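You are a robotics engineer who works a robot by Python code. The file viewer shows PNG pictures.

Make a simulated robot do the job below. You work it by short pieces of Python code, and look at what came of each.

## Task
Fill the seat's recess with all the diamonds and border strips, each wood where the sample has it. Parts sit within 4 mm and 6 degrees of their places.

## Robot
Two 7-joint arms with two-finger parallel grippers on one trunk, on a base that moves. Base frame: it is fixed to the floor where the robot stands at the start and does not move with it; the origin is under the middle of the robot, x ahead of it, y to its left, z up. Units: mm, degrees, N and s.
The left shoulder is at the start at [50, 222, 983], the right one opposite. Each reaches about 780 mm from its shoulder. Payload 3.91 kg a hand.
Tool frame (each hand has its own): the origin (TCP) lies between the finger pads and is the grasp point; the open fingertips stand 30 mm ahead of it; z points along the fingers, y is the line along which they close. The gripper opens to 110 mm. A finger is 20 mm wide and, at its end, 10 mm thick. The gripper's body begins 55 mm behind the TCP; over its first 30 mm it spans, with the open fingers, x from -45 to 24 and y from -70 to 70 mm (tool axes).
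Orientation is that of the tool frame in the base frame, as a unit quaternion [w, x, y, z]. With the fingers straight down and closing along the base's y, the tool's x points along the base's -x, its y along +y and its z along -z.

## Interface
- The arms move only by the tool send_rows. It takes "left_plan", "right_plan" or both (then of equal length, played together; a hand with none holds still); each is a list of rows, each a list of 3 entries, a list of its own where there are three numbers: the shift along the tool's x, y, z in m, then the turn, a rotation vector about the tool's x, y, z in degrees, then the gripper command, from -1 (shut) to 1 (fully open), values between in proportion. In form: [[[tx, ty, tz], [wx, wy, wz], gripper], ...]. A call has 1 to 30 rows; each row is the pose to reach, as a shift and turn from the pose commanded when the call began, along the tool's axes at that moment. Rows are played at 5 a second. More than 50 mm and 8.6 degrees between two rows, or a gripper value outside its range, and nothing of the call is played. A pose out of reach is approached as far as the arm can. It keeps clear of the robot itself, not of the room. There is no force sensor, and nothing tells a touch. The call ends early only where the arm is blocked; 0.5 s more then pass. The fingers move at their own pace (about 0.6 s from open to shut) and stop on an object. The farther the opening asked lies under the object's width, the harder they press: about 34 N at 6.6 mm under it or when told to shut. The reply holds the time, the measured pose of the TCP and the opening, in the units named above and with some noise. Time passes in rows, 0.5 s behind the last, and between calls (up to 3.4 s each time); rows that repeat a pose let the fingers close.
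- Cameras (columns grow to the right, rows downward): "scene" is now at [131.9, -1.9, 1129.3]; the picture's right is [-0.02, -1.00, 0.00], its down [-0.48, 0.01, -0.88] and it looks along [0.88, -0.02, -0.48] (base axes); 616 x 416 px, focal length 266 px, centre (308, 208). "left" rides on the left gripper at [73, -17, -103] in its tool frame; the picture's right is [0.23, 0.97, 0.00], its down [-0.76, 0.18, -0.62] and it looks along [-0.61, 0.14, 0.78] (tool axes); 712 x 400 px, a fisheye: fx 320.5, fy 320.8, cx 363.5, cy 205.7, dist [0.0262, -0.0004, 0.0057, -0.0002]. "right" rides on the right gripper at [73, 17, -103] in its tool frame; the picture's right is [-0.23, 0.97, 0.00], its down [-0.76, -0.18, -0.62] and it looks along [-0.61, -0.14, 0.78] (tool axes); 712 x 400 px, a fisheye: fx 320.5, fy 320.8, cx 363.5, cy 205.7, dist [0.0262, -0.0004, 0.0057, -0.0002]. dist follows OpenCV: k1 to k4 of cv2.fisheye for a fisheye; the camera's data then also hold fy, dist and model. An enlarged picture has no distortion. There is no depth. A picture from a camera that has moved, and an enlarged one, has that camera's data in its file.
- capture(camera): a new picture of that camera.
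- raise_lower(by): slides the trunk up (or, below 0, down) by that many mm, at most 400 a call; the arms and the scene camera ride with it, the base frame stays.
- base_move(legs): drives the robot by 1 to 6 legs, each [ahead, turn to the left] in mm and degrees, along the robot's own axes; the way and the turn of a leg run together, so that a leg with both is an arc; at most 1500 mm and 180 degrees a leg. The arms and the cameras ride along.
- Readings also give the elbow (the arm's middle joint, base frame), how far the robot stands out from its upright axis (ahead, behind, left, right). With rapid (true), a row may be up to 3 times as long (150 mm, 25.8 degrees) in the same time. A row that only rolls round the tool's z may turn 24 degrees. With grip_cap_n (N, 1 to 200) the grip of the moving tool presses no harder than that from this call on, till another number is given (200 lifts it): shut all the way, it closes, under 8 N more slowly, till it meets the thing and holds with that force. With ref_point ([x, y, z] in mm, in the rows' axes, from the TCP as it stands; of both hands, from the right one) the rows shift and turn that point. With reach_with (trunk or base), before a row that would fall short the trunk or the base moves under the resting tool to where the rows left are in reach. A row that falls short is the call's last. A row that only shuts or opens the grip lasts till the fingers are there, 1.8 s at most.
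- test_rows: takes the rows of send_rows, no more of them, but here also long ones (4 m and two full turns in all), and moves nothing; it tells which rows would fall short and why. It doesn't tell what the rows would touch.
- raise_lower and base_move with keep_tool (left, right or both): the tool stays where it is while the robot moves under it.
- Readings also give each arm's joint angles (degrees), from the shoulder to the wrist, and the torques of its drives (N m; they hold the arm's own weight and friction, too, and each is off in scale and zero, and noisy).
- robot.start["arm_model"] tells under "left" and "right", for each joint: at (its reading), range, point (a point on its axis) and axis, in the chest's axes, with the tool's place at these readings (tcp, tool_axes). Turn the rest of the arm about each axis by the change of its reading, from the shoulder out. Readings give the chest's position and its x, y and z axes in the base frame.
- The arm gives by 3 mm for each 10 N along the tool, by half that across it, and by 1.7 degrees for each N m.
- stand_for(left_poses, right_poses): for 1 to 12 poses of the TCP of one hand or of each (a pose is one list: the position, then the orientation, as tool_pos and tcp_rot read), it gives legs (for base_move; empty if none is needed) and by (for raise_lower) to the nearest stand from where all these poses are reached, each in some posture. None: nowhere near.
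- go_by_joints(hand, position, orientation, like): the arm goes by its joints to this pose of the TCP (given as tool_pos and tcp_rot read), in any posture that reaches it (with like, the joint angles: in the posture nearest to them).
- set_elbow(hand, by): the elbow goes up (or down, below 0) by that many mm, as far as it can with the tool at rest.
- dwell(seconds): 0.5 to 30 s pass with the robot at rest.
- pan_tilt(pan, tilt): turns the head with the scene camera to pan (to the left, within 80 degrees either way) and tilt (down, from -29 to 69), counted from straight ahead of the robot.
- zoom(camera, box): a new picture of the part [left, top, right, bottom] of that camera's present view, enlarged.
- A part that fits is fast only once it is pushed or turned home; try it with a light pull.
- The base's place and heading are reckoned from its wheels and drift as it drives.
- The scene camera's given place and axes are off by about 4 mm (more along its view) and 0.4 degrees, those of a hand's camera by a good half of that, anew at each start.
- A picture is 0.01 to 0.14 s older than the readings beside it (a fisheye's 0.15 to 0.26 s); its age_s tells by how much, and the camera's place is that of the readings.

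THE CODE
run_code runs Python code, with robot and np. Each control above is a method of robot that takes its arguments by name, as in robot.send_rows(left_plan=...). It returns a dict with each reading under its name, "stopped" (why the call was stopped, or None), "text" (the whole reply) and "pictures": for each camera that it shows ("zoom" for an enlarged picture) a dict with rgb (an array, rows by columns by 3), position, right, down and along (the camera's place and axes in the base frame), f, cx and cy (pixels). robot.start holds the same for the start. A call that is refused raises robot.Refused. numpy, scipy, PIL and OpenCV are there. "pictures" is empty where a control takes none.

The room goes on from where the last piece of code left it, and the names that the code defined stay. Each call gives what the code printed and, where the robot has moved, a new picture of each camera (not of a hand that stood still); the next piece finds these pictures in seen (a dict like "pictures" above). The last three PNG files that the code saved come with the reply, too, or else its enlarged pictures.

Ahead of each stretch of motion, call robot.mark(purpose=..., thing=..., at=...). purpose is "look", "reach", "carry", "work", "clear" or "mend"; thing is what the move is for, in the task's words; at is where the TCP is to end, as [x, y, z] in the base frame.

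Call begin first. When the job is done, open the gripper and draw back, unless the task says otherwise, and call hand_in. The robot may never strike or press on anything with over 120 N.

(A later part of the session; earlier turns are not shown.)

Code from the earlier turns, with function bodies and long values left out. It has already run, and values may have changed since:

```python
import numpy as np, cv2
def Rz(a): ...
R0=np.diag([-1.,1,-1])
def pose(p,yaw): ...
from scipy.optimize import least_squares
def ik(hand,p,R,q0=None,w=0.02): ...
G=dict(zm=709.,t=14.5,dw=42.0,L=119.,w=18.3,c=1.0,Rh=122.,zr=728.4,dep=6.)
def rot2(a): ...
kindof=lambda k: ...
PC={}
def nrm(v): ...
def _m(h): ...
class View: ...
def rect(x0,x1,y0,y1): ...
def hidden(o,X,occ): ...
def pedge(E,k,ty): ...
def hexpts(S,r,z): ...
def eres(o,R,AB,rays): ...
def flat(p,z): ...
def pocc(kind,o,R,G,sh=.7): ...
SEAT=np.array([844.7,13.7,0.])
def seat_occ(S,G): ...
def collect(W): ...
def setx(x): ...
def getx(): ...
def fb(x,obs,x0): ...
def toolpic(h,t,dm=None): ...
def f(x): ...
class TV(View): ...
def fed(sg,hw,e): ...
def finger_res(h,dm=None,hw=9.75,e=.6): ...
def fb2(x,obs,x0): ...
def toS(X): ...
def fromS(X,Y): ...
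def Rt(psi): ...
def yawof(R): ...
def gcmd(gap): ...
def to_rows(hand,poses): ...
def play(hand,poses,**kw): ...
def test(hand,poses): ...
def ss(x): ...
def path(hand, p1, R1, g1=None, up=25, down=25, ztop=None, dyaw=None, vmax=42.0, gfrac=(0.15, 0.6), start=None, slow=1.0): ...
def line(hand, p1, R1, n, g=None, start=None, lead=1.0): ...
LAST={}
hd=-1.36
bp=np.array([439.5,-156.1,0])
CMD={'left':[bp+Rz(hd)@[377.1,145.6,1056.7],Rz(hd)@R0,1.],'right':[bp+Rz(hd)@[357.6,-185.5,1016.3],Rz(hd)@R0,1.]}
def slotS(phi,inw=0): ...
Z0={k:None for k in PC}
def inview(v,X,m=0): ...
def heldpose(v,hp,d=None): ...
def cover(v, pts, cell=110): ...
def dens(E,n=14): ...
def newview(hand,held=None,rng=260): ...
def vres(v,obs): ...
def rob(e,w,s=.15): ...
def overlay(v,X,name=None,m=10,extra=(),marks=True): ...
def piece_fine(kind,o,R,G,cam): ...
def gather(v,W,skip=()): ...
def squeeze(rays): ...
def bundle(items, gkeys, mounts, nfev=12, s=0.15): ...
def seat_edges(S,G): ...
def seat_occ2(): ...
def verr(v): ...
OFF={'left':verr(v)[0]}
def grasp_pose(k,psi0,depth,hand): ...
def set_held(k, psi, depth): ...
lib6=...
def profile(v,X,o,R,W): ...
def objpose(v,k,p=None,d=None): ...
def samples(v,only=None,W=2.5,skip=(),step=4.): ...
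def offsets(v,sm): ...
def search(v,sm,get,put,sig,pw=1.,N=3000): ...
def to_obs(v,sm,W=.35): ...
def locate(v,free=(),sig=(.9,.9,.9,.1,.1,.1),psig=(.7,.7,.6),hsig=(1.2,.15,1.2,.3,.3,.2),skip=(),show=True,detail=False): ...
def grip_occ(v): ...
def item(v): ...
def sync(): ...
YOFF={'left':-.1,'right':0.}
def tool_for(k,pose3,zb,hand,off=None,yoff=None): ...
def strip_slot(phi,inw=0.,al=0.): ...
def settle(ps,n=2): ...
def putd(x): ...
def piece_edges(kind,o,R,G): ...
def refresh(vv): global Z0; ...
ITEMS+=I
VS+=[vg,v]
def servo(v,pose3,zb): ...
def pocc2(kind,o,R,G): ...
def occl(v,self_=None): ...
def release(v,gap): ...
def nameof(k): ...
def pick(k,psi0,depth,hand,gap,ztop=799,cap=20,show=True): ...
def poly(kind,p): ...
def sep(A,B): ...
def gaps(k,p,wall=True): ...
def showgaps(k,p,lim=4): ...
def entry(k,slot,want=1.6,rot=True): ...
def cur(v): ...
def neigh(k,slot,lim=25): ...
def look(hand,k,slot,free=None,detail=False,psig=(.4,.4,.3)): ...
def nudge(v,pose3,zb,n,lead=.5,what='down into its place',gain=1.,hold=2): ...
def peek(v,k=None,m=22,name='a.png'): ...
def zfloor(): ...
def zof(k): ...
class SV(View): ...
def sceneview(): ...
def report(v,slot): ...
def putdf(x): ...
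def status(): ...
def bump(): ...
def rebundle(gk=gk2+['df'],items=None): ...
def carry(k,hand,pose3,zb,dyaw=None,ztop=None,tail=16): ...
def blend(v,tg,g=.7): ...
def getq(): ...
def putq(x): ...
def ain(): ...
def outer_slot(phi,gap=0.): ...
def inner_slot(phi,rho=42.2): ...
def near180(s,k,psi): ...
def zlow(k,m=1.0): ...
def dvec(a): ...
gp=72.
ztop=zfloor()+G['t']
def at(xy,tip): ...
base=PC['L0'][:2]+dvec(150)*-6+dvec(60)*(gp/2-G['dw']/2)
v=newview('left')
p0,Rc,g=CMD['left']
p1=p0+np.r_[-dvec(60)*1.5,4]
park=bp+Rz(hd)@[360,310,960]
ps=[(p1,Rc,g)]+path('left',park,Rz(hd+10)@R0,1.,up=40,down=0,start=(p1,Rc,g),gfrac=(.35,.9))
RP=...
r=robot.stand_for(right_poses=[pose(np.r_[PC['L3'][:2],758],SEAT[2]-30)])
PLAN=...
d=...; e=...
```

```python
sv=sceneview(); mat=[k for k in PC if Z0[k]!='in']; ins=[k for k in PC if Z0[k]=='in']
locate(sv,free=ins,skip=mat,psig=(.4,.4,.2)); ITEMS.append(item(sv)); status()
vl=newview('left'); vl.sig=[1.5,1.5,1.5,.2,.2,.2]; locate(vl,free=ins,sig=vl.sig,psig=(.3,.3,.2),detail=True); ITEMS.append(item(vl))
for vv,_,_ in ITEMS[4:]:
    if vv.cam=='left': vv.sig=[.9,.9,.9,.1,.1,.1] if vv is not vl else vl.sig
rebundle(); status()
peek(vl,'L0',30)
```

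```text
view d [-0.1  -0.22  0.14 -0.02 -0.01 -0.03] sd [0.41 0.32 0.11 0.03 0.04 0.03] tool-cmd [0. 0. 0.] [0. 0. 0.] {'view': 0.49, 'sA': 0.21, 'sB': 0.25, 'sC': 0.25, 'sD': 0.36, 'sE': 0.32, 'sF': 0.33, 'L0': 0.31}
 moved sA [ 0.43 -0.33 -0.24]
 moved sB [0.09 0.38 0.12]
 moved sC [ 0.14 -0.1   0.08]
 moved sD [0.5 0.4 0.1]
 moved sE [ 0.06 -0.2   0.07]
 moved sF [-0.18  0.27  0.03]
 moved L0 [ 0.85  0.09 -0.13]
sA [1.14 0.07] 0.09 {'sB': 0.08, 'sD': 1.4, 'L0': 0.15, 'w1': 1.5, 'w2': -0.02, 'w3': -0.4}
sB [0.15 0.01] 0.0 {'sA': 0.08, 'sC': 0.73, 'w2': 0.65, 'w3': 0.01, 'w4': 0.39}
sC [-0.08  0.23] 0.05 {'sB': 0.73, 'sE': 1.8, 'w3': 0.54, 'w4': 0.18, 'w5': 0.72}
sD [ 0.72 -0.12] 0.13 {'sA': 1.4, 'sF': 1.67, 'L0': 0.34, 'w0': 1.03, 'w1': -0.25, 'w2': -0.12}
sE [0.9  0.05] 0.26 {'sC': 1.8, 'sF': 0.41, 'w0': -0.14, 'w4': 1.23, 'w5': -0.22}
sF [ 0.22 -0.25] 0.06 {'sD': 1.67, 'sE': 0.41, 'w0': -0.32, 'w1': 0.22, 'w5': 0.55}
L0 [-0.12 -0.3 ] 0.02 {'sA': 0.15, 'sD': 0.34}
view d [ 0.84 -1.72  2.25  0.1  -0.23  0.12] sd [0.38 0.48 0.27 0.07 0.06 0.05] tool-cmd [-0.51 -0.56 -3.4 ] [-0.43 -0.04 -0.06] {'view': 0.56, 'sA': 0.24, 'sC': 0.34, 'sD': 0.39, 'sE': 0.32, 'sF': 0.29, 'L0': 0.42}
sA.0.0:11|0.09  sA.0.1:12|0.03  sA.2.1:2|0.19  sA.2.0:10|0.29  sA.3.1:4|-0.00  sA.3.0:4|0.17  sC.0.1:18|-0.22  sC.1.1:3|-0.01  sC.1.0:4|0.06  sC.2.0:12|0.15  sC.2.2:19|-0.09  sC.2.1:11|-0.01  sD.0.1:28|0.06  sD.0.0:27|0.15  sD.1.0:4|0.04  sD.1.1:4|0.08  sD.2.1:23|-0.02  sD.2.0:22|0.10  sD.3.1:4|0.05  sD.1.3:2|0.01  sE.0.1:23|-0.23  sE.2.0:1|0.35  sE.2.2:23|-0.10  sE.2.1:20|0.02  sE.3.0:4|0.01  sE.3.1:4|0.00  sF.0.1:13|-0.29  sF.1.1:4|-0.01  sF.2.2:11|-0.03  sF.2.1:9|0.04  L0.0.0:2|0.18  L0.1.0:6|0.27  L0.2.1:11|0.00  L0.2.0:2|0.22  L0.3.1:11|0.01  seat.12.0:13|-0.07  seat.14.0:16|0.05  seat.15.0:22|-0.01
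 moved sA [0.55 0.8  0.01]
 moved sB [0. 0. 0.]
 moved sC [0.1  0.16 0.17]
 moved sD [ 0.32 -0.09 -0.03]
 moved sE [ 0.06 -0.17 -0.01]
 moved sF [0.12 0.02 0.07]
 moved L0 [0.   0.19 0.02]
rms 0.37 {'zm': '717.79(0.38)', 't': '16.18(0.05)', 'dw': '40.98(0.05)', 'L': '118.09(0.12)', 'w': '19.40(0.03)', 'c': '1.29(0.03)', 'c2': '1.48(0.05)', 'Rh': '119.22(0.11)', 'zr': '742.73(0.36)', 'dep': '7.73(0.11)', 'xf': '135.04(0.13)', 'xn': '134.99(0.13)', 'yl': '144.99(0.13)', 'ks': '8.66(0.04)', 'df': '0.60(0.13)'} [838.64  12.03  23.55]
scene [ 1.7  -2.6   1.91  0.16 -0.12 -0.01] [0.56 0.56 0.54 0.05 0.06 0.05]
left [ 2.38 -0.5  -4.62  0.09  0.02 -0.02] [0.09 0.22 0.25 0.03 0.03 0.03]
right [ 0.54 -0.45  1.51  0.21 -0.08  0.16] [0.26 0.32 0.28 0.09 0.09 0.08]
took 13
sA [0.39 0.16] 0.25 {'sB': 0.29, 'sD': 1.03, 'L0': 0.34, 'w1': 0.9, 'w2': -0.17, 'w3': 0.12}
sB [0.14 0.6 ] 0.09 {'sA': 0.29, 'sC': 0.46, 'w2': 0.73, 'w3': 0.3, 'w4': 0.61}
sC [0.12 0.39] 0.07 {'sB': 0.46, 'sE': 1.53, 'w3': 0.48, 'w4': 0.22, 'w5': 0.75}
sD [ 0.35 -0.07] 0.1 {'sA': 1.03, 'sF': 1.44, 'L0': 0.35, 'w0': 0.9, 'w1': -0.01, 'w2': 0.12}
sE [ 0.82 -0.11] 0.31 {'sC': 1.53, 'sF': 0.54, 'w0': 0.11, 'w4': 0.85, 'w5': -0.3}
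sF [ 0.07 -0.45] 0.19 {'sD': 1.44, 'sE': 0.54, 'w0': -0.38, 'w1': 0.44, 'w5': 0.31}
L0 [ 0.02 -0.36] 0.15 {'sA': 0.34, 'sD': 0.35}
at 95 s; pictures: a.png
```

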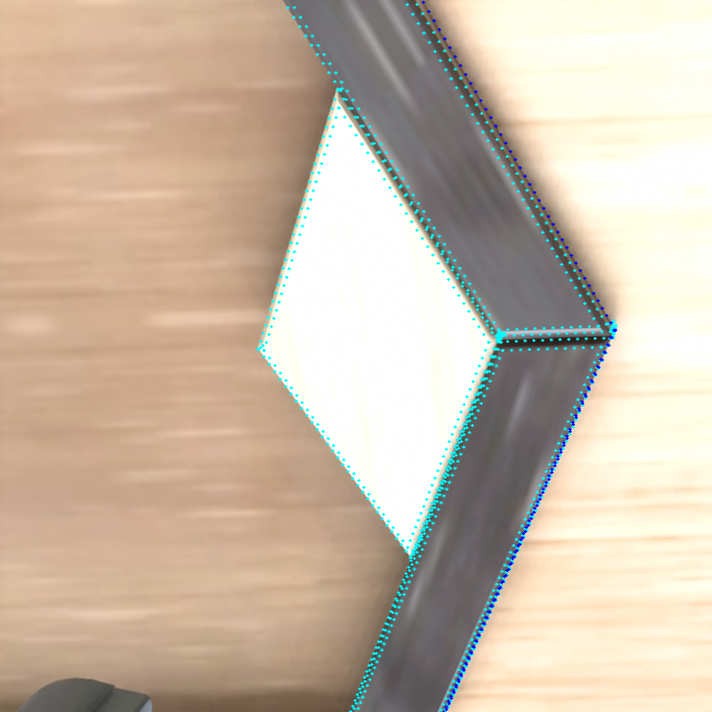

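```python
robot.mark(purpose='reach',thing='stand for the right hand to reach the diamonds',at=[837,-91,1126])
r=robot.base_move(legs=[[0,38]]); print(r['text'])
r=robot.pan_tilt(pan=-28,tilt=46); print(r['text']); LAST['right']=r; LAST['left']=r
```

```text
time_s: 97.7
left_tool_pos: [554.7, 303.5, 958.7]
left_tcp_rot: [0.001, -0.384, 0.923, -0.001]
left_finger_gap: 109.7
left_joint angles: [104.7, 74.3, -96.0, 120.5, -82.4, 94.8, -123.6]
left_joint torques: [5.67, -1.3, 4.51, -1.1, -0.06, 0.14, 0.06]
left_elbow: [268.3, 339.5, 1121.4]
right_tool_pos: [839.8, -102.4, 1128.0]
right_tcp_rot: [0.0, -0.302, 0.953, 0.0]
right_finger_gap: 110.1
right_joint angles: [112.5, 45.6, -73.6, 107.2, -63.1, 114.9, -110.1]
right_joint torques: [9.47, -1.04, 5.02, -1.16, 0.02, -0.09, 0.08]
right_elbow: [890.1, -354.2, 1185.5]
trunk travel left (down, up): [-339.0, 143.0]
robot x, y, heading: [438.7, -156.3, 35.2]
stands out: [408.0, 293.0, 567.0, 488.0]
chest position: [439.7, -156.6, 1097.7]
chest axes: [[0.8179, 0.5754, 0.0], [-0.5754, 0.8179, -0.0001], [-0.0001, 0.0001, 1.0]]
head pan, tilt: [24.1, 42.0]
time_s: 99.3
left_tool_pos: [554.4, 303.6, 958.8]
left_tcp_rot: [0.001, -0.385, 0.923, -0.001]
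left_finger_gap: 109.7
left_joint angles: [104.7, 74.3, -96.0, 120.4, -82.4, 94.8, -123.6]
left_joint torques: [5.85, -2.21, 4.22, -0.97, -0.08, 0.09, 0.05]
left_elbow: [268.3, 339.5, 1121.4]
right_tool_pos: [839.8, -102.3, 1128.0]
right_tcp_rot: [0.0, -0.302, 0.953, 0.0]
right_finger_gap: 110.1
right_joint angles: [112.5, 45.6, -73.6, 107.2, -63.1, 114.9, -110.1]
right_joint torques: [9.82, -1.45, 4.82, -1.43, 0.02, 0.01, 0.07]
right_elbow: [887.7, -354.0, 1185.0]
trunk travel left (down, up): [-339.0, 143.0]
robot x, y, heading: [438.7, -156.3, 35.3]
stands out: [408.0, 293.0, 567.0, 489.0]
chest position: [439.8, -156.7, 1097.7]
chest axes: [[0.8176, 0.5757, 0.0], [-0.5757, 0.8176, 0.0], [0.0, 0.0, 1.0]]
head pan, tilt: [-28.0, 46.0]
at 99 s; pictures: scene, right, left
```

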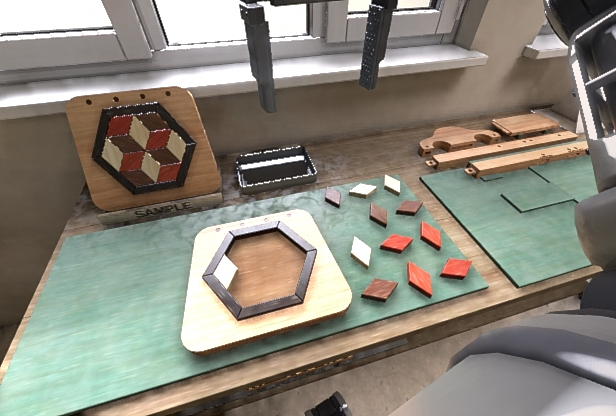

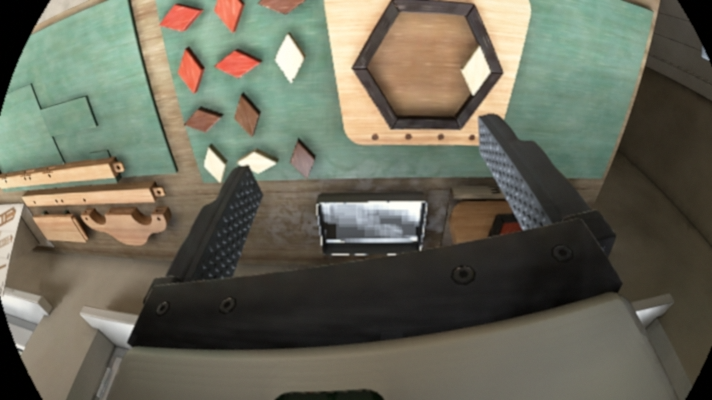

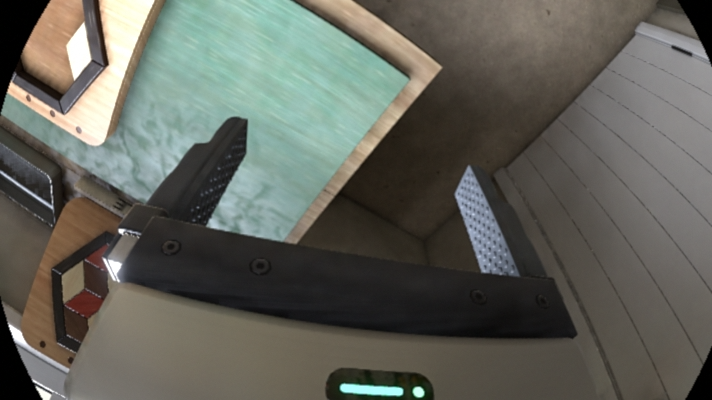

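```python
OLD=ITEMS; hd=35.17; bp=np.array([439.3,-156.5,0])
CMD['right']=[np.array([839.8,-102.4,1127.5]),Rz(hd)@R0,1.]
pic=robot.capture(camera='scene')['pictures']['scene']; sv=SV('scene',pic); sv.held=None
pic=robot.capture(camera='right')['pictures']['right']; vr=View('right',pic); vr.held=None
allp=np.vstack([hexpts(SEAT,125,745)]+[np.r_[PC[k][:2],730] for k in PC])
overlay(sv,allp,'a.png',15); overlay(vr,allp,'b.png',10);
```

```text
at 99 s; pictures: a.png, b.png
```

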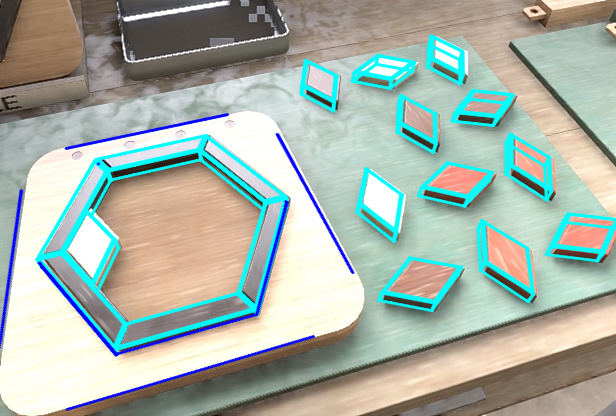

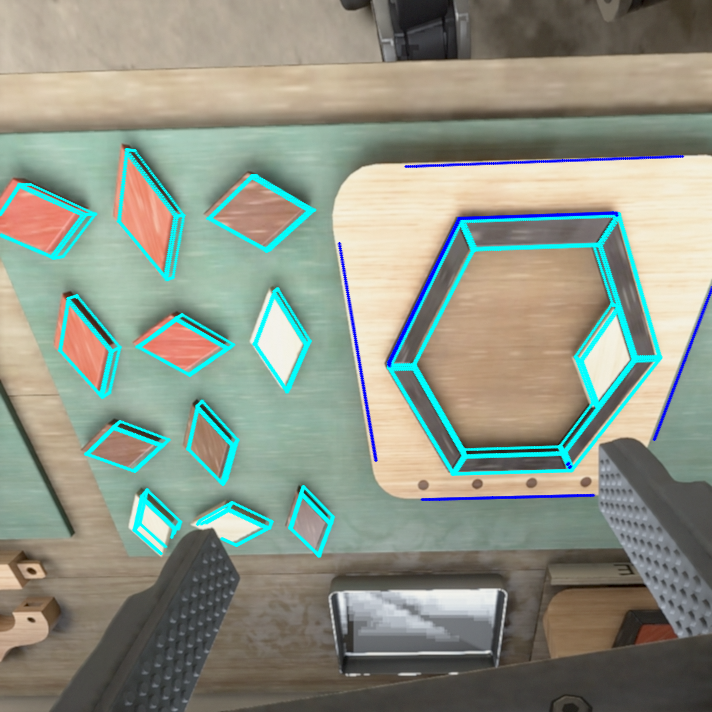

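```python
src='def samples'+lib6.split('def samples')[1].split('def offsets')[0]
src=src.replace("oc=occl(v); ","OC={}; ").replace("        Ln=np.linalg.norm(B-A);","        oc=OC[k] if k in OC else OC.setdefault(k,occl(v,k))\n        Ln=np.linalg.norm(B-A);").replace(">260:",">getattr(v,'rng',260):")
exec(src)
def occl(v,self_=None):
    oc=grip_occ(v)+seat_occ2(); o=v.tool()[0]
    for k in PC:
        po=objpose(v,k)
        if np.linalg.norm(po[0][:2]-o[:2])>getattr(v,'rng',260)+70: continue
        oc+=[pocc(kindof(k),*po,G)] if k==self_ or self_ is None else pocc2(kindof(k),*po,G)
    return oc
G['c']=1.15; G['c2']=1.4; G['dw']=41.08
pts=np.vstack([dens(seat_edges(SEAT,G),24)]+[dens(piece_edges(kindof(k),*flat(PC[k],zof(k)),G)) for k in PC])
for vv in (sv,vr): vv.rng=600; vv.Z0=dict(Z0); cover(vv,pts,cell=55)
sv.cmd=[np.r_[SEAT[:2],750.],np.eye(3)]; vr.cmd=[CMD['right'][0].copy(),CMD['right'][1].copy()]
PC0={k:p.copy() for k,p in PC.items()}; SE0=SEAT.copy(); RG=np.zeros(3); cen=fromS(0,-150)
def putr(x):
    RG[:]=x; f=lambda p:np.r_[cen+rot2(x[2])@(p[:2]-cen)+x[:2],p[2]+x[2]]
    SEAT[:]=f(SE0)
    for k in PC: PC[k]=f(PC0[k])
res=[]
for vv in (sv,vr):
    putr(np.zeros(3))
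    for sg in ([2.5,2.5,.4],[1,1,.2]): q=search(vv,samples(vv,W=3.5,step=7),lambda:RG.copy(),putr,sg)
    print(vv.cam,RG,q); res.append(RG.copy())
putr(np.mean(res,0))
for vv in (sv,vr): locate(vv,sig=(1,1,1,.12,.12,.12))
OB={(k,'mat'):PC[k].copy() for k in PC}; bump()
ITEMS=[item(sv),item(vr)]
overlay(vr,allp,'b.png',10);
```

```text
scene [ 0.1  -4.42 -0.56] 0.27831052697944253
right [-0.26 -3.82 -0.45] 0.3063851207427549
view d [-0.13 -0.51 -0.19 -0.06 -0.02 -0.03] sd [0.1  0.12 0.04 0.01 0.01 0.01] tool-cmd [ 1.13 -3.6   0.  ] [0. 0. 0.] {'view': 0.27}
view d [-0.21  1.1   1.13  0.15 -0.06  0.09] sd [0.12 0.12 0.06 0.01 0.01 0.01] tool-cmd [ 0.56  1.21 -0.69] [-0.09  0.2  -0.06] {'view': 0.31}
at 99 s; pictures: b.png
```

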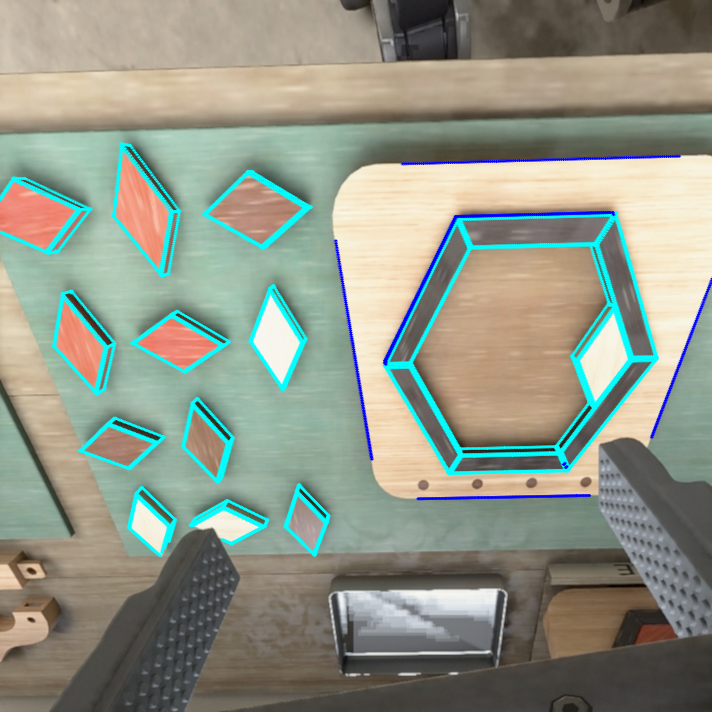

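```python
SL={'sD':('s',60),'sA':('s',120),'sB':('s',180),'sF':('s',0),'sE':('s',300),'sC':('s',240),'L0':('o',90),
    'L1':('o',-90),'R0':('o',30),'R3':('o',-150),'B3':('o',150),'B2':('o',-30),'B1':('i',60),'R2':('i',120),'L2':('i',180),'B0':('i',-120),'R1':('i',-60),'L3':('i',0)}
def slotof(k): t,phi=SL[k]; return {'s':strip_slot,'o':outer_slot,'i':inner_slot}[t](phi)
def status(only=None):
    for k in PC:
        if Z0[k]=='in' and (only is None or k in only): s=slotof(k); print(k,rot2(-SEAT[2])@(PC[k]-s)[:2],round((PC[k][2]-s[2]+90)%180-90,2),showgaps(k,PC[k],3.5))
OFF['right']=np.array([.3,.6,-.3]); YOFF['right']=0.
p,R,psi=grasp_pose('L1',-32,5.3,'right'); ph=p+[0,0,16]
robot.mark(purpose='reach',thing='light diamond',at=p.tolist())
ps=path('right',ph+[0,0,8],R,gcmd(58),up=0,down=45); g=ps[-1][2]; ps+=[(ph+[0,0,3],R,g)]+[(ph,R,g)]*4; print(test('right',ps)); play('right',ps)
v=newview('right'); locate(v,detail=True); ITEMS.append(item(v)); peek(v,'L1',30)
```

```text
every row is in reach
t 102.8 n 17 stopped None pos [ 905.9 -193.5  773. ] err [-2.14  3.12 -1.97] rot err [-0.1   0.12  0.06] gap 58.2 q [  84.   69. -110.  116. -104.   68.  -86.] chest [439.8, -156.7, 1097.6]
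view d [ 0.34  0.23  0.06  0.21  0.01 -0.03] sd [0.05 0.08 0.03 0.03 0.01 0.01] tool-cmd [-1.81  0.88 -1.39] [-0.11  0.22 -0.07] {'view': 0.41}
sC.0.0:4|0.32  sC.0.1:5|-0.08  sC.1.1:3|0.01  sC.2.1:2|0.01  sE.0.1:27|0.20  sE.0.0:27|-0.16  sE.1.0:4|0.24  sE.2.1:23|-0.02  sE.2.0:22|-0.32  sE.3.0:4|0.10  sE.3.1:4|0.13  sE.0.3:1|-0.06  sF.0.0:4|-0.11  sF.2.0:2|0.07  sF.2.2:5|0.03  sF.2.1:3|-0.13  sF.3.0:4|0.05  L1.0.1:9|-0.05  L1.0.0:10|0.23  L1.1.1:11|-0.01  L1.2.1:11|0.08  L1.2.0:8|-0.10  L1.3.0:10|0.16  L1.3.2:11|-0.17  L1.3.1:11|0.22  L1.0.3:2|0.06  L1.3.3:2|-0.08  B3.1.1:11|-0.09  B3.2.1:11|0.02  B3.2.0:9|0.15  B3.3.0:5|0.07  B3.3.2:5|-0.08  B3.3.1:5|-0.17  B3.3.3:2|-0.09  R0.3.1:9|0.10  R0.0.3:2|0.07  R1.1.2:3|-0.05  R1.1.1:3|-0.26  R1.2.0:3|-0.07  R1.2.3:2|-0.03  R2.0.0:9|0.26  R2.0.2:11|-0.20  R2.0.1:4|-0.13  R2.1.0:7|0.34  R2.1.2:11|-0.07  R2.1.1:11|0.16  R2.2.0:10|0.00  R2.3.0:10|0.02  R2.0.3:2|0.07  R2.2.3:2|0.01  R3.0.1:11|-0.15  R3.1.0:8|-0.17  R3.1.2:10|-0.14  R3.1.1:4|-0.10  R3.2.0:7|0.37  R3.2.2:8|-0.06  R3.2.1:10|0.23  R3.3.0:10|-0.00  R3.1.3:2|0.11  R3.3.3:2|0.01  seat.12.0:7|0.03  seat.15.0:17|0.09
at 103 s; pictures: scene, right, a.png
```

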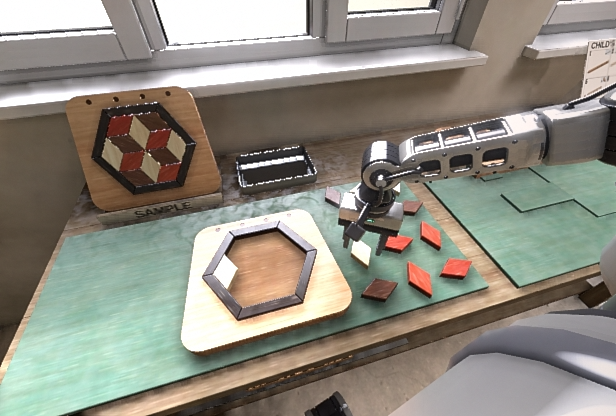

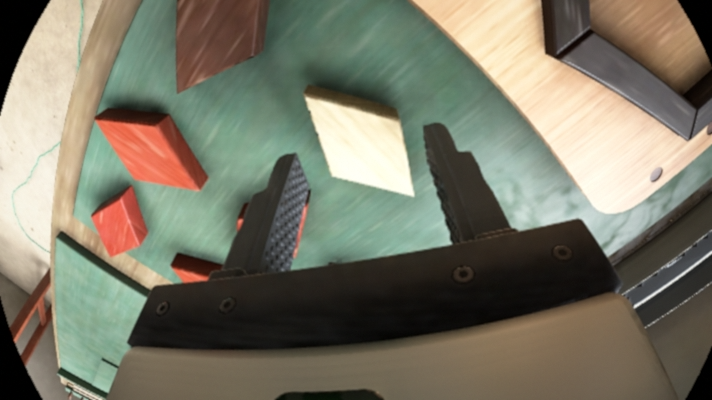

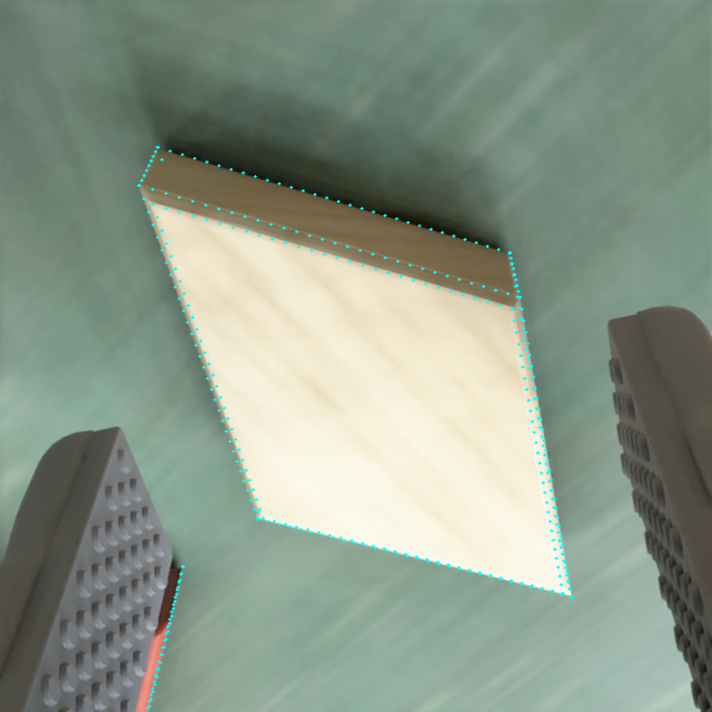

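```python
OFF['right']=np.array([-1.6,1.1,-1.3])
p,R,psi=grasp_pose('L1',-32,5.3,'right')
robot.mark(purpose='reach',thing='light diamond',at=p.tolist())
ps=line('right',p,R,3); ps+=[ps[-1],(p,R,-1.)]; play('right',ps,grip_cap_n=20)
P0=PC['L1'].copy(); set_held('L1',psi,5.3); v=newview('right','L1'); locate(v,hsig=(1.,.12,1.,.12,.12,.2),detail=True); print(cur(v),P0,G['zm']); ITEMS.append(item(v)); peek(v,m=8)
```

```text
t 104.6 n 5 stopped None pos [ 907.8 -195.5  758.4] err [-2.14  1.62 -1.57] rot err [-0.1   0.24 -0.05] gap 40.4 q [  82.   68. -111.  114. -105.   66.  -86.] chest [439.8, -156.7, 1097.6]
view d [-0.15 -0.14  0.97  0.06 -0.03 -0.06] sd [0.06 0.08 0.03 0.03 0.01 0.01] tool-cmd [-2.2   1.04 -1.81] [-0.15  0.3  -0.07] {'view': 0.39, 'L1': 0.43}
sC.0.0:4|0.20  sC.0.1:5|-0.11  sC.1.1:4|-0.22  sC.2.0:2|0.23  sE.0.0:27|-0.22  sE.0.2:27|0.08  sE.1.0:1|0.22  sE.2.1:21|0.06  sE.2.0:20|-0.24  sE.3.0:4|0.01  sE.3.1:4|0.04  sE.1.3:2|0.02  sF.2.2:1|-0.01  L1.0.1:11|-0.02  L1.0.0:10|0.18  L1.1.1:11|0.02  L1.2.1:11|0.02  L1.2.0:6|0.16  L1.3.0:10|0.13  L1.3.2:11|-0.24  L1.3.1:11|0.22  L1.0.3:2|-0.01  L1.3.3:2|-0.00  B3.1.1:11|-0.13  B3.2.1:11|0.05  B3.2.0:8|0.17  B3.3.0:5|0.18  B3.3.2:5|0.02  B3.3.1:5|-0.09  B3.3.3:2|-0.09  R0.0.2:2|-0.11  R0.1.3:1|-0.09  R1.1.2:7|0.07  R1.1.1:1|-0.27  R1.2.3:2|-0.00  R2.0.0:9|0.28  R2.0.2:10|-0.19  R2.0.1:7|0.05  R2.1.0:4|0.31  R2.1.2:11|-0.10  R2.1.1:11|0.15  R2.2.0:10|0.00  R2.3.0:10|0.04  R2.0.3:2|0.05  R2.2.3:2|0.02  R3.0.1:11|-0.15  R3.1.0:6|-0.10  R3.1.2:9|-0.04  R3.1.1:4|-0.07  R3.2.0:7|0.34  R3.2.2:8|-0.08  R3.2.1:10|0.22  R3.3.0:10|-0.00  R3.1.3:2|0.07  R3.3.3:2|-0.01  seat.12.0:5|-0.01  seat.15.0:17|0.03
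 held [  -0.59    0.02   40.13    0.01   -0.05 -150.03] sd [0.09 0.04 0.17 0.11 0.11 0.1 ]
(array([ 908.12, -196.26, -159.34]), np.float64(718.0255126413127)) [ 908.34 -196.02  200.76] 717.7946924374933
at 105 s; pictures: scene, right, a.png
```

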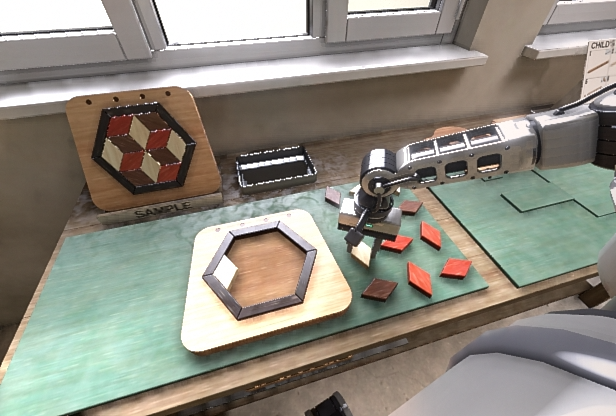

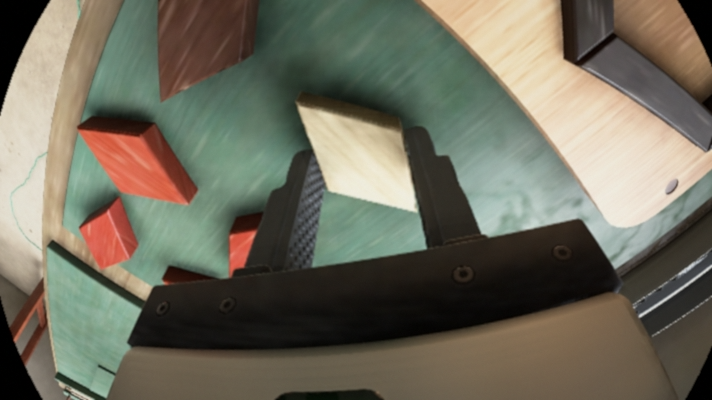

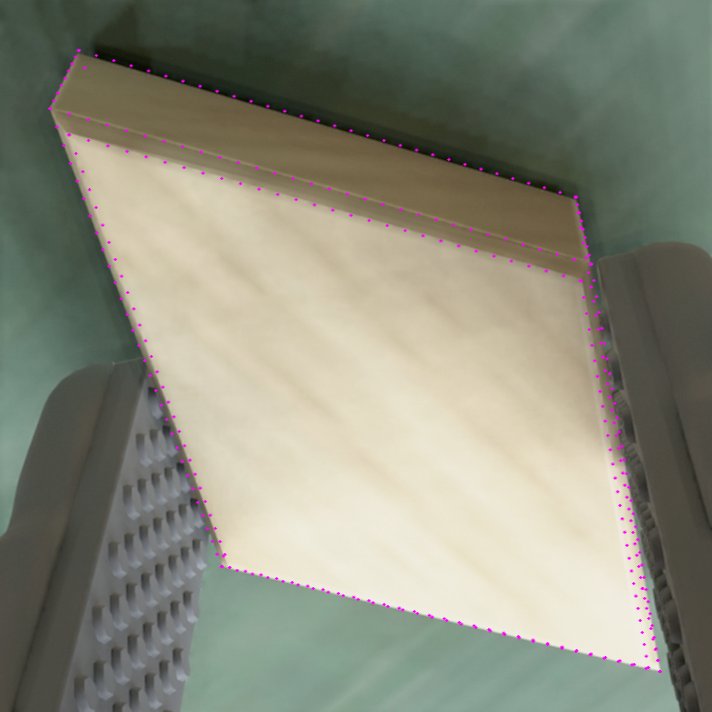

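```python
def tight(k,gap):
    # outer diamond: the pose with this gap to both its strips, as they lie
    s=slotof(k); phi=SL[k][1]; st=[j for j in SL if SL[j][0]=='s' and abs((SL[j][1]-phi+180)%360-180)<40]
    r=least_squares(lambda x:[gaps(k,s+[x[0],x[1],0],False)[j]-gap for j in st],[0,0]); s[:2]+=r.x; return s
def curpsi(hand): return yawof(CMD[hand][1])-SEAT[2]
def to_hover(k,want=2.0,zup=3.,slot=None):
    slot=near180(slotof(k) if slot is None else slot,k,curpsi('right')); ent,cl=entry(k,slot,want,rot=False); print('entry',rot2(-SEAT[2])@(ent-slot)[:2],cl)
    carry(k,'right',ent,zfloor()+G['t']+zup)
    v=look('right',k,ent,free=[]); ITEMS.append(item(v)); return v,ent
OFF['right']=np.array([-1.9,1.0,-1.6])
v,ent=to_hover('L1')
if min(gaps('L1',cur(v)[0]).values())>.3:
    nudge(v,blend(v,ent,.5),zlow('L1',1.2),4)
    v=look('right','L1',ent,psig=(.3,.3,.15)); ITEMS.append(item(v))
peek(v,m=30)
```

```text
entry [0.28 2.45] 1.9999999999999283
t 107.5 n 14 stopped None pos [868.  -58.2 795.2] err [-0.99 -0.78 -1.31] rot err [ 0.    0.   -0.07] gap 40.4 q [  85.   43. -105.  108.  -99.   73.  -71.] chest [439.7, -156.8, 1096.2]
view d [ 0.07  0.77 -0.58 -0.09  0.08 -0.18] sd [0.07 0.1  0.03 0.03 0.01 0.01] tool-cmd [-1.13  0.1  -0.71] [-0.05 -0.03  0.06] {'view': 0.37, 'L1': 0.44}
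 held [  -0.64    0.01   40.15    0.05   -0.08 -150.02] sd [0.09 0.05 0.18 0.14 0.14 0.1 ]
part vs slot (part axes) [-0.41  1.2 ] angle 0.08 bottom above floor 20.05 tilt [-0.11  0.12]
gaps {'sC': 1.14, 'sE': 0.81}
t 108.9 n 6 stopped None pos [867.  -54.9 784.5] err [-1.59  2.08  0.81] rot err [ 0.    0.   -0.03] gap 40.4 q [  84.   42. -106.  107. -101.   72.  -71.] chest [439.7, -156.8, 1096.2]
view d [-0.4  -0.27 -0.54 -0.11  0.05  0.04] sd [0.11 0.1  0.03 0.03 0.02 0.01] tool-cmd [-1.7   1.34 -0.12] [-0.08 -0.06  0.1 ] {'view': 0.37, 'sC': 0.44, 'sE': 0.63, 'L1': 0.43}
 moved sC [ 0.02  0.14 -0.01]
 moved sE [-0.14  0.1  -0.01]
 held [  -0.6     0.05   40.05    0.04   -0.04 -150.02] sd [0.08 0.04 0.15 0.14 0.13 0.09]
part vs slot (part axes) [-0.15 -0.74] angle 0.07 bottom above floor 7.92 tilt [-0.1   0.13]
gaps {'sC': 2.55, 'sE': 2.43}
at 109 s; pictures: scene, right, a.png
```

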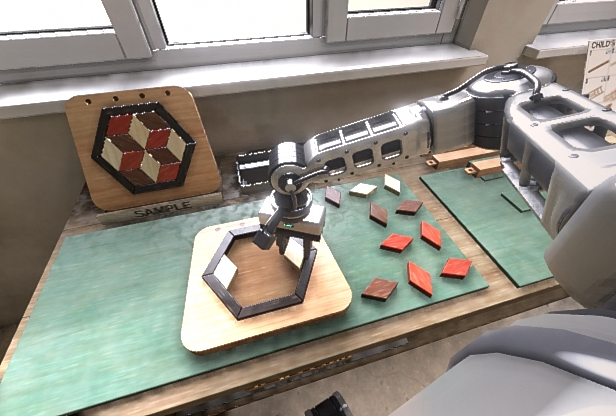

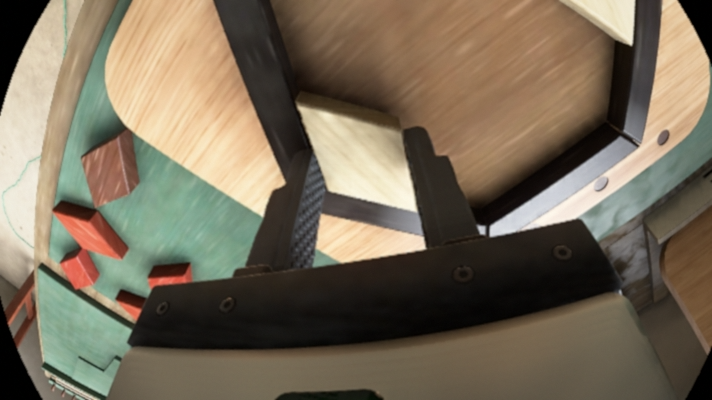

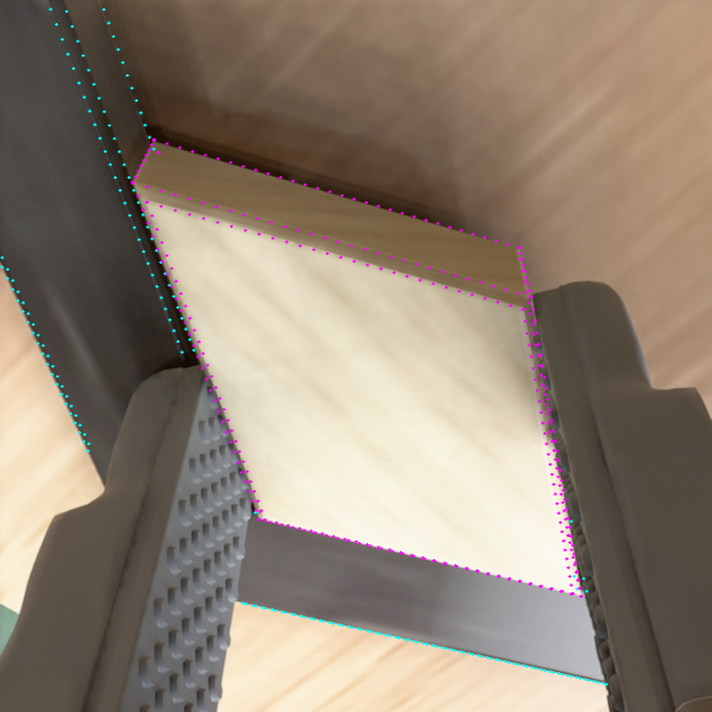

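```python
def slide(v,gap=.3):
    k=v.held; tg=near180(tight(k,gap),k,curpsi('right')); nudge(v,tg,zlow(k,.8),2,lead=1,what='into its corner')
    v=look('right',k,tg,free=[]); ITEMS.append(item(v)); return v
v=slide(v); peek(v,m=30)
```

```text
t 109.8 n 4 stopped None pos [868.9 -57.4 782.5] err [-0.54  2.04 -0.2 ] rot err [ 0.11 -0.01  0.04] gap 40.4 q [  84.   43. -106.  107. -101.   72.  -72.] chest [439.6, -156.7, 1096.2]
view d [ 0.52  0.6   0.47 -0.1   0.05 -0.09] sd [0.07 0.09 0.03 0.03 0.01 0.01] tool-cmd [-1.06  2.08 -0.56] [0.06 0.03 0.18] {'view': 0.39, 'L1': 0.42}
 held [  -0.58    0.06   40.06    0.05   -0.07 -150.03] sd [0.09 0.04 0.15 0.14 0.14 0.09]
part vs slot (part axes) [-0.87 -0.5 ] angle 0.07 bottom above floor 6.48 tilt [-0.04 -0.  ]
gaps {'sC': 1.13, 'sE': 0.34}
at 110 s; pictures: scene, a.png
```

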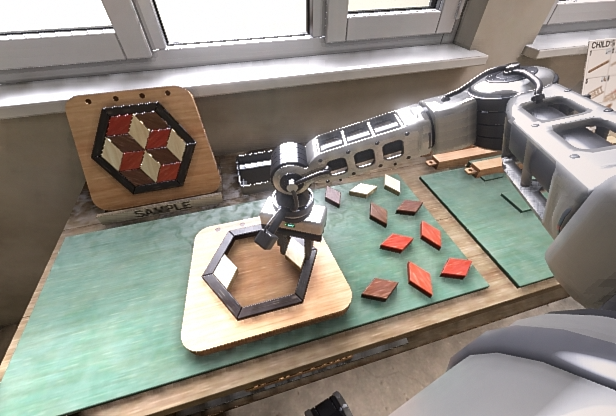

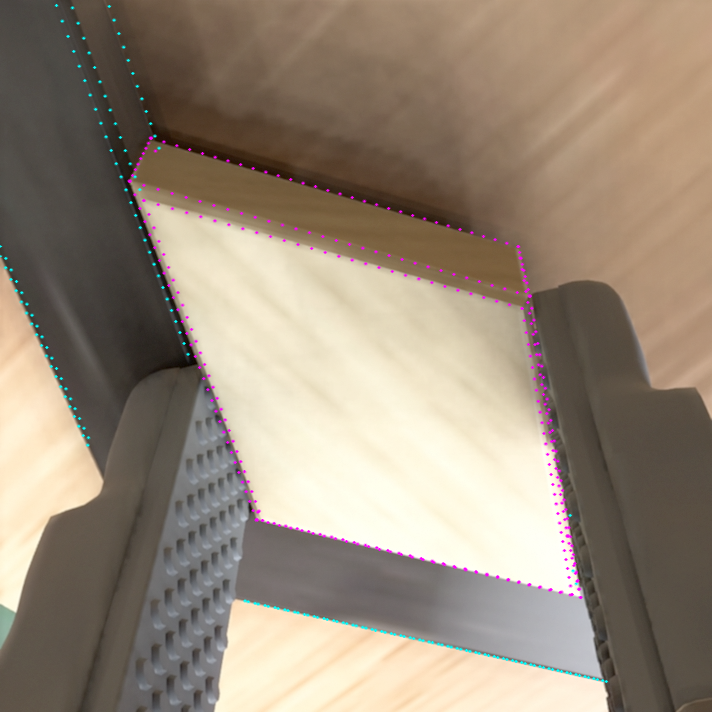

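```python
tg=near180(tight('L1',.33),'L1',-30); nudge(v,tg,zlow('L1',.7),1,lead=1,what='into its corner')
v=look('right','L1',tg,free=[]); ITEMS.append(item(v))
def land(v,gap=50):
    k=v.held; release(v,gap); bump(); v=newview('right'); nb=neigh(k,PC[k],6); locate(v,free=[k]+nb,psig=(.45,.45,.4)); status([k]+nb); ITEMS.append(item(v)); peek(v,k,30); return v
gg=gaps('L1',cur(v)[0],False)
if .05<min(gg.values()) and max(gg['sC'],gg['sE'])<.75: v=land(v)
```

```text
t 110.5 n 3 stopped None pos [867.  -58.2 782.3] err [-1.81  1.97 -0.74] rot err [0.24 0.21 0.22] gap 40.4 q [  84.   43. -106.  107. -101.   72.  -72.] chest [439.6, -156.6, 1096.2]
view d [ 0.85 -0.29  0.15 -0.16  0.04 -0.05] sd [0.07 0.1  0.03 0.03 0.01 0.01] tool-cmd [-0.97  1.68 -0.65] [0.19 0.1  0.26] {'view': 0.38, 'L1': 0.41}
 held [  -0.39    0.08   39.87    0.06   -0.09 -150.07] sd [0.12 0.04 0.18 0.14 0.13 0.09]
part vs slot (part axes) [0.24 0.14] angle 0.04 bottom above floor 6.92 tilt [ 0.02 -0.12]
gaps {'sC': 0.08, 'sE': 0.36}
t 111.1 n 1 stopped None pos [868.9 -59.6 782.1] err [ 0.09  0.57 -0.94] rot err [-0.34  0.14  0.22] gap 50.2 q [  84.   43. -106.  107. -101.   72.  -72.] chest [439.8, -156.8, 1096.2]
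view d [-0.17  0.66  0.29 -0.07  0.02  0.04] sd [0.1  0.1  0.03 0.03 0.02 0.01] tool-cmd [-0.57  0.46 -1.25] [-0.27  0.09  0.14] {'view': 0.37, 'L1': 0.43, 'sC': 0.36, 'sE': 0.49}
 moved L1 [-1.22  1.43  1.32]
 moved sC [-0.1   0.36  0.28]
 moved sE [-0.13 -0.63 -0.19]
sC [0.12 0.78] 0.29 {'sB': 0.18, 'sE': 0.74, 'L1': 0.19, 'w3': 0.5, 'w4': 0.43, 'w5': 1.21}
sE [ 0.02 -0.12] 0.07 {'sC': 0.74, 'sF': 1.2, 'L1': 2.22, 'w0': 0.49, 'w4': 0.37, 'w5': -0.19}
L1 [-0.55  2.36] 1.36 {'sC': 0.19, 'sE': 2.22}
at 111 s; pictures: scene, right, a.png
```

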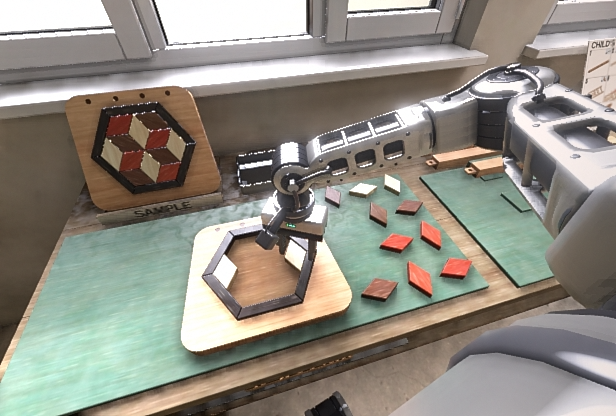

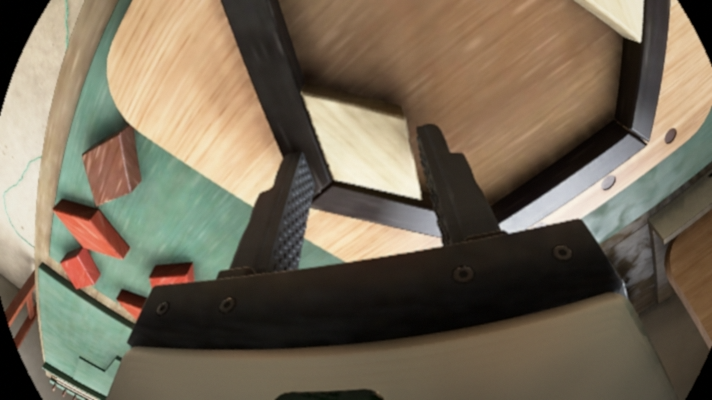

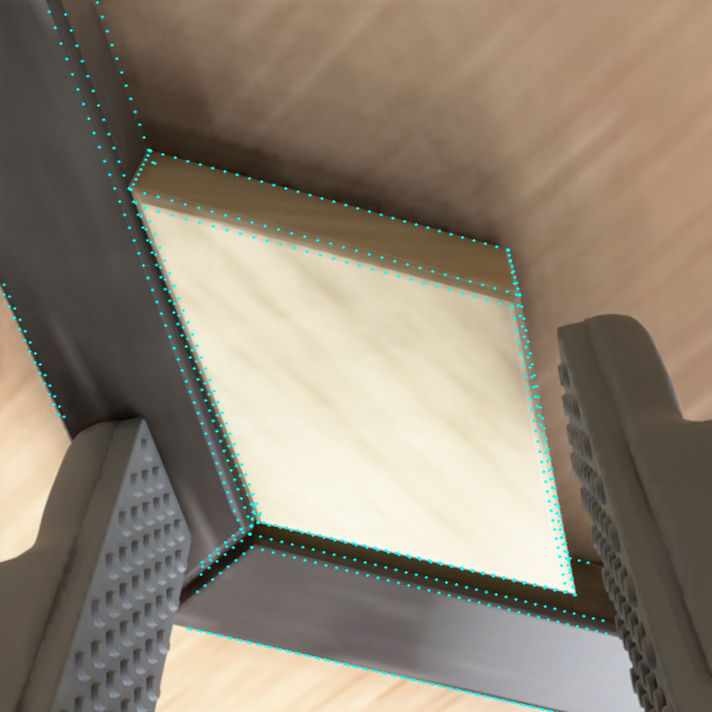

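```python
lib8=r'''
def fingerpoly(c,R,g,s): 
    p=rect(-10.3,10.3,*sorted([s*g/2,s*(g/2+11)]))@R[:2,:2].T+c; return p[::-1]
def plan_push(k,d,face=None,hand='right',stand=2.6,over=.25):
    R=CMD[hand][1]; xt,yt=R[:2,0],R[:2,1]; u=nrm(d); A=poly('d',PC[k]); c=PC[k][:2]; opts=[]
    for i in range(4):
        a,b=A[i],A[(i+1)%4]; t=nrm(b-a); n=np.array([t[1],-t[0]])
        if n@u>-.6: continue
        cp=c-u*(G['dw']/2)/(-n@u); s=np.clip((cp-a)@t,3,np.linalg.norm(b-a)-3); cp=a+t*s; sg=np.sign(n@yt); flatc=abs(n@xt)<.2
        for g in np.arange(26,111,2.):
            c1=cp-yt*sg*g/2+(0 if flatc else xt*np.sign(n@xt)*9.8); c0=c1+n*stand; c2=c1+d+u*over
            cl=min(sep(fingerpoly(cc,R,g,s_),poly(kindof(j),PC[j])) for cc in (c0,c2) for s_ in (1,-1) for j in PC if Z0[j]=='in' and not (j==k and s_==sg))
            if cl>2.5: opts.append((-(n@u)*-30+np.linalg.norm(c0-CMD[hand][0][:2])*.2+abs(g-50)*.05-min(cl,5),i,g,c0,c1,c2,cl,flatc,np.degrees(np.arccos(-n@u))))
    return min(opts,key=lambda o:o[0]) if opts else None
def do_push(v,k,d,purpose='work',hand='right',**kw):
    o=plan_push(k,d,**kw); _,i,g,c0,c1,c2,cl,flatc,ang=o; print('push',d,'gap',g,'clear %.1f'%cl,'flat',flatc,'off normal %.0f'%ang)
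    e,_=verr(v); R=CMD[hand][1]; zt=zfloor()+G['t']; at=lambda xy,tip:np.r_[xy,tip+30]-e; gc=gcmd(g); s0=CMD[hand][0][:2]+e[:2]
    n=max(2,int(np.ceil(np.linalg.norm(c0-s0)/14))); ps=[(at(s0+(c0-s0)*ss((j+1)/n),zt+3.5),R,gc) for j in range(n)]
    ps+=[(at(c0,zt+0),R,gc),(at(c0,zt-5),R,gc),(at(c1,zt-5),R,gc),(at((c1+c2)/2,zt-5),R,gc),(at(c2,zt-5),R,gc)]
    robot.mark(purpose=purpose,thing=nameof(k)+', pushed home',at=ps[-1][0].tolist()); play(hand,settle(ps,2))
    PC[k][:2]+=d*.8; PC[k][2]+=((slotof(k)[2]-PC[k][2]+90)%180-90)*.6; bump(); BACK[:]=np.r_[nrm(c0-c1)*1.5,4]
    v=newview(hand); nb=neigh(k,PC[k],6); locate(v,free=[k]+nb,psig=(.5,.5,.6)); status([k]+nb); ITEMS.append(item(v)); peek(v,k,30); return v
BACK=np.zeros(3)
'''
exec(lib8)
d=(tight('L1',0)-PC['L1'])[:2]; print(d,plan_push('L1',d))
v=do_push(v,'L1',d,'mend')
```

```text
[ 2.24 -1.07] (np.float64(-26.782176008938574), 3, np.float64(54.0), array([832.94, -71.97]), array([835.05, -73.49]), array([837.52, -74.66]), np.float64(5.058811764489448), np.False_, np.float64(10.10027781283712))
push [ 2.24 -1.07] gap 54.0 clear 5.1 flat False off normal 10
t 113.2 n 10 stopped None pos [837.5 -74.8 776.5] err [-0.59  0.32 -1.53] rot err [-0.22  0.13  0.22] gap 54.5 q [  82.   44. -107.  114. -104.   72.  -66.] chest [439.6, -156.8, 1096.2]
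view d [-0.95  0.03  0.01 -0.07 -0.07 -0.05] sd [0.09 0.1  0.03 0.03 0.02 0.01] tool-cmd [-1.1   0.99 -1.17] [-0.23  0.22  0.31] {'view': 0.38, 'L1': 0.49, 'sC': 0.38, 'sE': 0.52}
 moved L1 [ 0.14 -0.75 -0.35]
 moved sC [ 0.55 -0.27  0.23]
 moved sE [ 0.26  0.06 -0.11]
sC [0.52 0.31] 0.52 {'sB': 0.85, 'sE': 0.37, 'L1': -0.52, 'w3': 0.82, 'w4': -0.01, 'w5': 0.7}
sE [ 0.28 -0.17] -0.04 {'sC': 0.37, 'sF': 1.14, 'L1': 0.02, 'w0': 0.19, 'w4': 0.5, 'w5': -0.33}
L1 [0.59 0.13] 0.19 {'sC': -0.52, 'sE': 0.02}
at 113 s; pictures: scene, right, a.png
```

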